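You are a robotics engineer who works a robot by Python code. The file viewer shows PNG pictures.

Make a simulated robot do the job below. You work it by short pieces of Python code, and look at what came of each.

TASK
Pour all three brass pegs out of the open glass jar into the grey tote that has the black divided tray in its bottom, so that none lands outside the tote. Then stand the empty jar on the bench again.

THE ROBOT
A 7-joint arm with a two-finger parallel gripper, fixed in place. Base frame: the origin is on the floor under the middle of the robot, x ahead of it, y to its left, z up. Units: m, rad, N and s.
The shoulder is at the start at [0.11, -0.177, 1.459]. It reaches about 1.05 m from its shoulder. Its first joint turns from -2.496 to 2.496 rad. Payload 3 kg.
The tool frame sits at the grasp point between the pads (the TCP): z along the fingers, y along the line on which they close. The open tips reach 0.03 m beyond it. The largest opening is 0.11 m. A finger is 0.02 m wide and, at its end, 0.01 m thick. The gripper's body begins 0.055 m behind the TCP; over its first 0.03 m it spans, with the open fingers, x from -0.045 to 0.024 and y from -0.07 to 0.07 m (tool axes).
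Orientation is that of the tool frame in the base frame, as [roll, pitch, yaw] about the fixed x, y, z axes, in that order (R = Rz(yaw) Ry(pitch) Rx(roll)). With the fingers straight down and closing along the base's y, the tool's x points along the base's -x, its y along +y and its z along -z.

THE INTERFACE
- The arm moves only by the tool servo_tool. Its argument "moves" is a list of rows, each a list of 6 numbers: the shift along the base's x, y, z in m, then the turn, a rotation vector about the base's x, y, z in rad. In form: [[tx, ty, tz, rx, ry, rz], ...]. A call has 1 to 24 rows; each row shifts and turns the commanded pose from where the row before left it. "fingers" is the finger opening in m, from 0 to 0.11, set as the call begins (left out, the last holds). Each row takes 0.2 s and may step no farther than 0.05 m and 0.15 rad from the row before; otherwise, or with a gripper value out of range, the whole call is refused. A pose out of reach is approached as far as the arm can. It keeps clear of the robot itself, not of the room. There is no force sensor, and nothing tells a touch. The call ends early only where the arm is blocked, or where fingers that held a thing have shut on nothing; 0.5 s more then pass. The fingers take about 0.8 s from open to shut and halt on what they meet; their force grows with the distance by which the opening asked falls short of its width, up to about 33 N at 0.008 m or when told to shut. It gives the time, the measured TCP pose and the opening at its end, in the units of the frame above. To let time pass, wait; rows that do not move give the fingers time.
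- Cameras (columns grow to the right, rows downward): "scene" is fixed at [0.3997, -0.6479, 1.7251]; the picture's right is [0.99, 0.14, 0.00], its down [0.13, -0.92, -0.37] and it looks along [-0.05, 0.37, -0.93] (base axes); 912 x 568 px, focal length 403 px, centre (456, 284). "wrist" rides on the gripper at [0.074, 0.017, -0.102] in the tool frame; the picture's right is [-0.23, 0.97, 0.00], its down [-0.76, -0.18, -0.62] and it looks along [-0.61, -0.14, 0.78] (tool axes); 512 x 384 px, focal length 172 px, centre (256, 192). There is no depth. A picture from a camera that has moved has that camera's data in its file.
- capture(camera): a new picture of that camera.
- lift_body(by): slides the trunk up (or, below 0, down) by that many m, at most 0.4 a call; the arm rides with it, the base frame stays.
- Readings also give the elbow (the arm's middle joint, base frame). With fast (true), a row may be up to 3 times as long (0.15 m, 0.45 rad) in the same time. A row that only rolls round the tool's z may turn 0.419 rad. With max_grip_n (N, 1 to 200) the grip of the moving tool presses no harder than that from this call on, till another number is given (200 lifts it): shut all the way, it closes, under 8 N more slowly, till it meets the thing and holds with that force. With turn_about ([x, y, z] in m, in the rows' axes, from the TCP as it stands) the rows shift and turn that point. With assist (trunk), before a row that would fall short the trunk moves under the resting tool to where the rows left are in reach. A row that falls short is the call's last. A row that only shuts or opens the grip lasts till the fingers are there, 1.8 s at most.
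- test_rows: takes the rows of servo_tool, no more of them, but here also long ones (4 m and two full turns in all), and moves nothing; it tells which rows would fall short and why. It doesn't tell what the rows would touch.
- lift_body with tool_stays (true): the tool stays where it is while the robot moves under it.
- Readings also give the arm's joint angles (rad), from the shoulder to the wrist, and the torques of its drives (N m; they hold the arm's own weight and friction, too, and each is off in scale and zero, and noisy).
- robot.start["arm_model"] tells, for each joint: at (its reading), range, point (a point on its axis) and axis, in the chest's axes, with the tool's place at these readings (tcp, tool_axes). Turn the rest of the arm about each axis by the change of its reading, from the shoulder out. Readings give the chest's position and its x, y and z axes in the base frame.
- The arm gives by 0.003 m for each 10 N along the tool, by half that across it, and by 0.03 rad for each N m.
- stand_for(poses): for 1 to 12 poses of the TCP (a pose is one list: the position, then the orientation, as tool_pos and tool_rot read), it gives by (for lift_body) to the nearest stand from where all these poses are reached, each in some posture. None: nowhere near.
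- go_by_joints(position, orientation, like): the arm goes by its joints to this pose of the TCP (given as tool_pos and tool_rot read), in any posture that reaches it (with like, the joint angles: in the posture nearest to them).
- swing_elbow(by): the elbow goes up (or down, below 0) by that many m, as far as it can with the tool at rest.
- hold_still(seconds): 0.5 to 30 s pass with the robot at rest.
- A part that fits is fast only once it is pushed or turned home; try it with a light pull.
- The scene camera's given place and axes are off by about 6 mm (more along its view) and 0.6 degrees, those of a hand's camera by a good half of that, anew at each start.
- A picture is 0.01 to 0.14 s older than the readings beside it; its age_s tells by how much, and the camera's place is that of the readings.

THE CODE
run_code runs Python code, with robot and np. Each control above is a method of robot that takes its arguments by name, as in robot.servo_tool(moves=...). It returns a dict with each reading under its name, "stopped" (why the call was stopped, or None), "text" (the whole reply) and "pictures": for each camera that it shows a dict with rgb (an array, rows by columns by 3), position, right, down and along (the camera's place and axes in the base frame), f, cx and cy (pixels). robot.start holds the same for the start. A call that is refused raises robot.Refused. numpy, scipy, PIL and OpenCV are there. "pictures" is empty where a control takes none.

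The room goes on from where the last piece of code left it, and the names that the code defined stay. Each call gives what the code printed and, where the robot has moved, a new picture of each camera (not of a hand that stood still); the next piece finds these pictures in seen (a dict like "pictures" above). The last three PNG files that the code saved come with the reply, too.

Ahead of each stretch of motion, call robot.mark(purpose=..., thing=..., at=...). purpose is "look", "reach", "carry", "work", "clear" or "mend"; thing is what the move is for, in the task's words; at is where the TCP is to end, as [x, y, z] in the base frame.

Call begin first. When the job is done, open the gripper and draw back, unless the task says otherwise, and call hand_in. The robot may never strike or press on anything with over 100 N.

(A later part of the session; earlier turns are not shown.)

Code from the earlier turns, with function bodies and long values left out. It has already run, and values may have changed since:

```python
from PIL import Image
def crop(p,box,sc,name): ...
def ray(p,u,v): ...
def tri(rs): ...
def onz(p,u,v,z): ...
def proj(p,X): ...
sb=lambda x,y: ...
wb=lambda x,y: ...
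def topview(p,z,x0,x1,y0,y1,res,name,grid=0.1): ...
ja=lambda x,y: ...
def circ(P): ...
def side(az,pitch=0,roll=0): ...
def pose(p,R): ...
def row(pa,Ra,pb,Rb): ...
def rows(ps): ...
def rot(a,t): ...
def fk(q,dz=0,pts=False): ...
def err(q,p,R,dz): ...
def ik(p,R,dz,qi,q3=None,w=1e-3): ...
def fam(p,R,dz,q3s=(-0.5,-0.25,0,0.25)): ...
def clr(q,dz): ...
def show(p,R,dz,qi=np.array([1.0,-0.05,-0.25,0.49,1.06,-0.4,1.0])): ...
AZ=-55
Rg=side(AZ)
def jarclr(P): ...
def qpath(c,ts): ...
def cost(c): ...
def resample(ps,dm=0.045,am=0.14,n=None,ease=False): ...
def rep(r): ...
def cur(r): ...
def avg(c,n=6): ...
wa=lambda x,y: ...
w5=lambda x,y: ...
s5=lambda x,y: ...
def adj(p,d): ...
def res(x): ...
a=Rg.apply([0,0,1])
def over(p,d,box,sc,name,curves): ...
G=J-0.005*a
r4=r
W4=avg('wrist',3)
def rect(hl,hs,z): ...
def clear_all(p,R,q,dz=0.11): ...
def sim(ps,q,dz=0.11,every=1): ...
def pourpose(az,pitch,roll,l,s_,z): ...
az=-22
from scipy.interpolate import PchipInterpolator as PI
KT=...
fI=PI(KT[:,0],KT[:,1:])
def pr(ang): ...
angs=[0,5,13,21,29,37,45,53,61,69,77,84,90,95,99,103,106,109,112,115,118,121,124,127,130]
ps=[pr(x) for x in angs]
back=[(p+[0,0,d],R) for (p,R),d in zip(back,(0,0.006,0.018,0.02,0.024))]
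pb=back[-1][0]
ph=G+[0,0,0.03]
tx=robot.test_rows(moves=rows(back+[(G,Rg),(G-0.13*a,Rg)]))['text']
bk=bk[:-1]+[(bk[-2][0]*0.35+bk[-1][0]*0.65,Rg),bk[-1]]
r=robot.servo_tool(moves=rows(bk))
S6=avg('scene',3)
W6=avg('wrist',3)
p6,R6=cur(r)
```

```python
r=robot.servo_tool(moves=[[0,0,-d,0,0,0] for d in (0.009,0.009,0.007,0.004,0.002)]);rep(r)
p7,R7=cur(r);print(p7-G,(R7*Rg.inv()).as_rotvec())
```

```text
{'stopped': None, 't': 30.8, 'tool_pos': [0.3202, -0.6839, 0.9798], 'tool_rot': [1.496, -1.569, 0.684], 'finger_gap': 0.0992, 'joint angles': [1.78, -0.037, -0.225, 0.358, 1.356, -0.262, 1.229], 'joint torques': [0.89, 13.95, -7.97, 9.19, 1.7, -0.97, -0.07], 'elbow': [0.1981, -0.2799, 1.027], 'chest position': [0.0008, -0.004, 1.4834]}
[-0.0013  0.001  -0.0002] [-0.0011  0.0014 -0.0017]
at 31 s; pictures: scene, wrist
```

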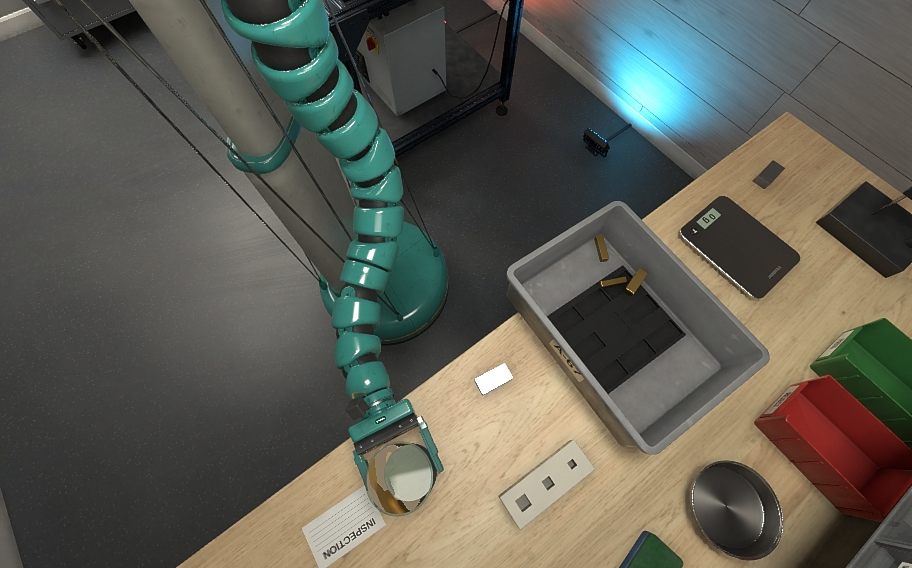

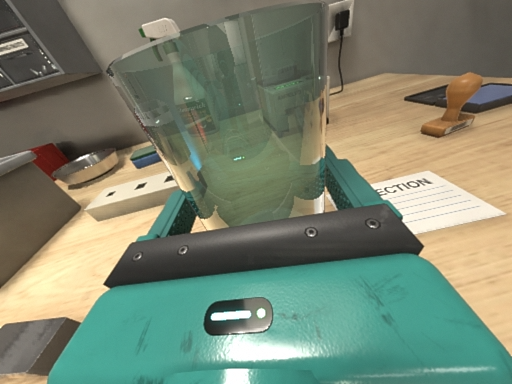

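```python
out=[(p7-d*a+[0,0,h],Rg) for d,h in [(0,0),(0.01,0),(0.028,0),(0.05,0.001),(0.078,0.006),(0.105,0.016),(0.128,0.03),(0.14,0.04)]]
tx=robot.test_rows(moves=rows(out))['text'];print(tx)
robot.mark(purpose='clear',thing='empty jar',at=[float(v) for v in out[-1][0]])
r=robot.servo_tool(moves=[[0]*6],fingers=0.11);rep(r)
if tx.startswith('every') and r['finger_gap']>0.108:
    r=robot.servo_tool(moves=rows(out));rep(r)
S8=avg('scene',3);W8=avg('wrist',3)
crop(S8,(280,170,800,568),3,'b.png');crop(W8,(0,0,512,384),2.5,'a.png')
```

```text
every row is in reach
{'stopped': None, 't': 31.6, 'tool_pos': [0.3206, -0.6834, 0.9807], 'tool_rot': [1.575, -1.57, 0.607], 'finger_gap': 0.11, 'joint angles': [1.78, -0.037, -0.225, 0.358, 1.356, -0.262, 1.23], 'joint torques': [-0.43, 7.82, -5.29, 4.1, 1.07, -0.21, -0.08], 'elbow': [0.1981, -0.2799, 1.027], 'chest position': [0.0005, -0.0035, 1.4835]}
{'stopped': None, 't': 33.5, 'tool_pos': [0.2406, -0.5696, 1.0194], 'tool_rot': [2.436, -1.567, -0.256], 'finger_gap': 0.11, 'joint angles': [1.878, -0.157, -0.126, 0.499, 1.381, -0.34, 1.499], 'joint torques': [0.78, 3.95, -2.83, 5.31, 1.47, 0.12, -0.09], 'elbow': [0.1634, -0.167, 1.0321], 'chest position': [0.0004, -0.0031, 1.4827]}
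at 34 s; pictures: scene, wrist, b.png, a.png
```

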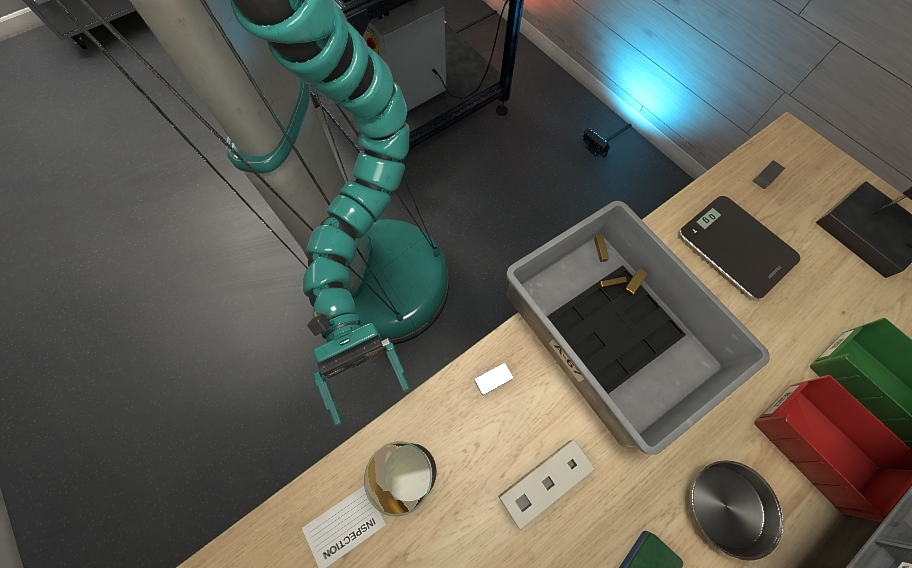

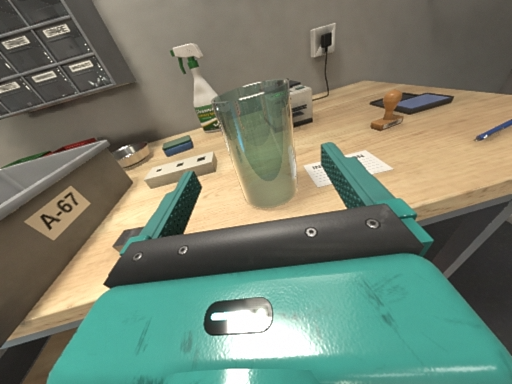

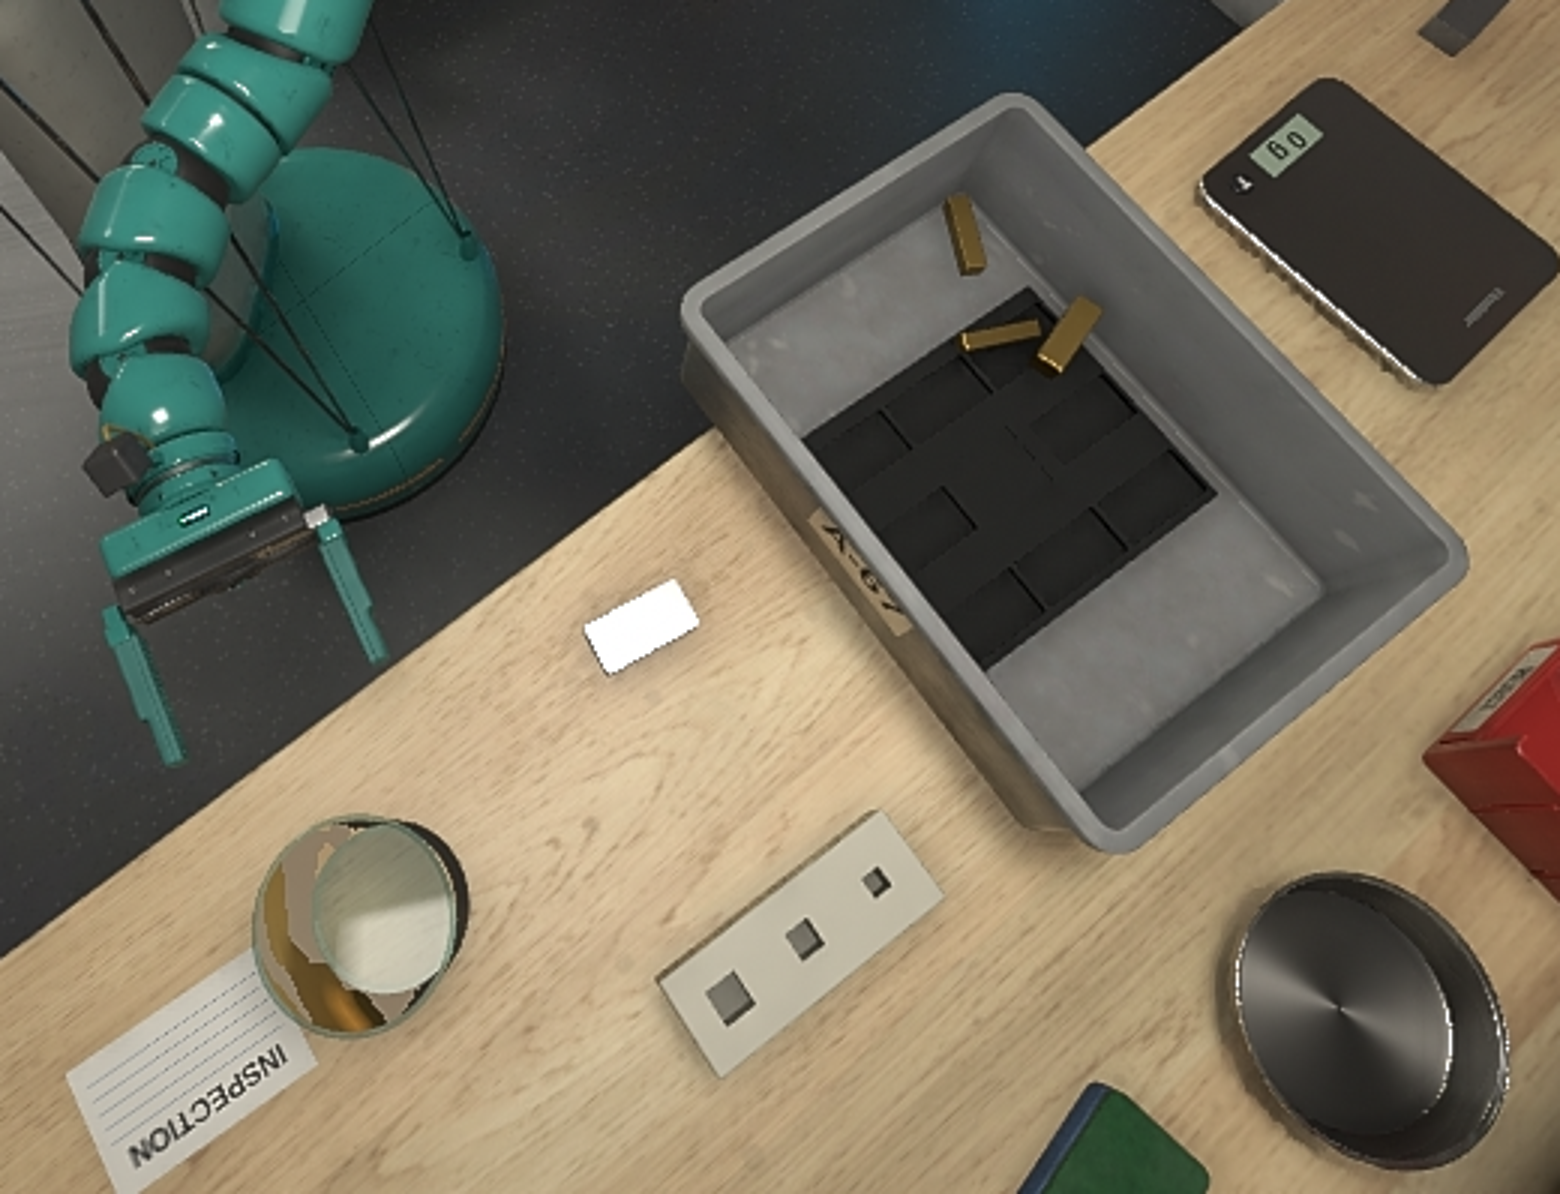

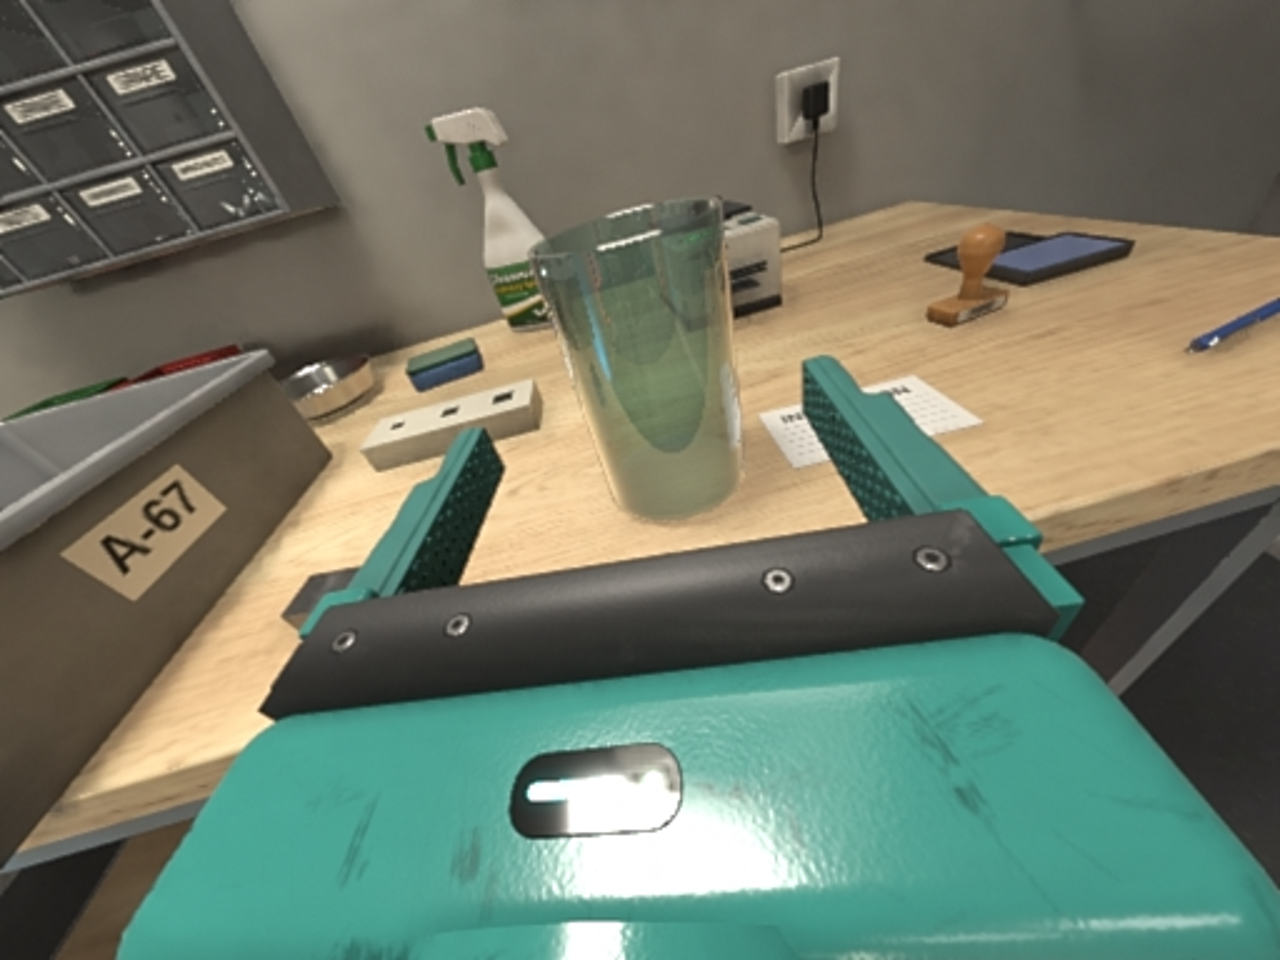

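Request:
hand_in()

```text
Handed in.
```

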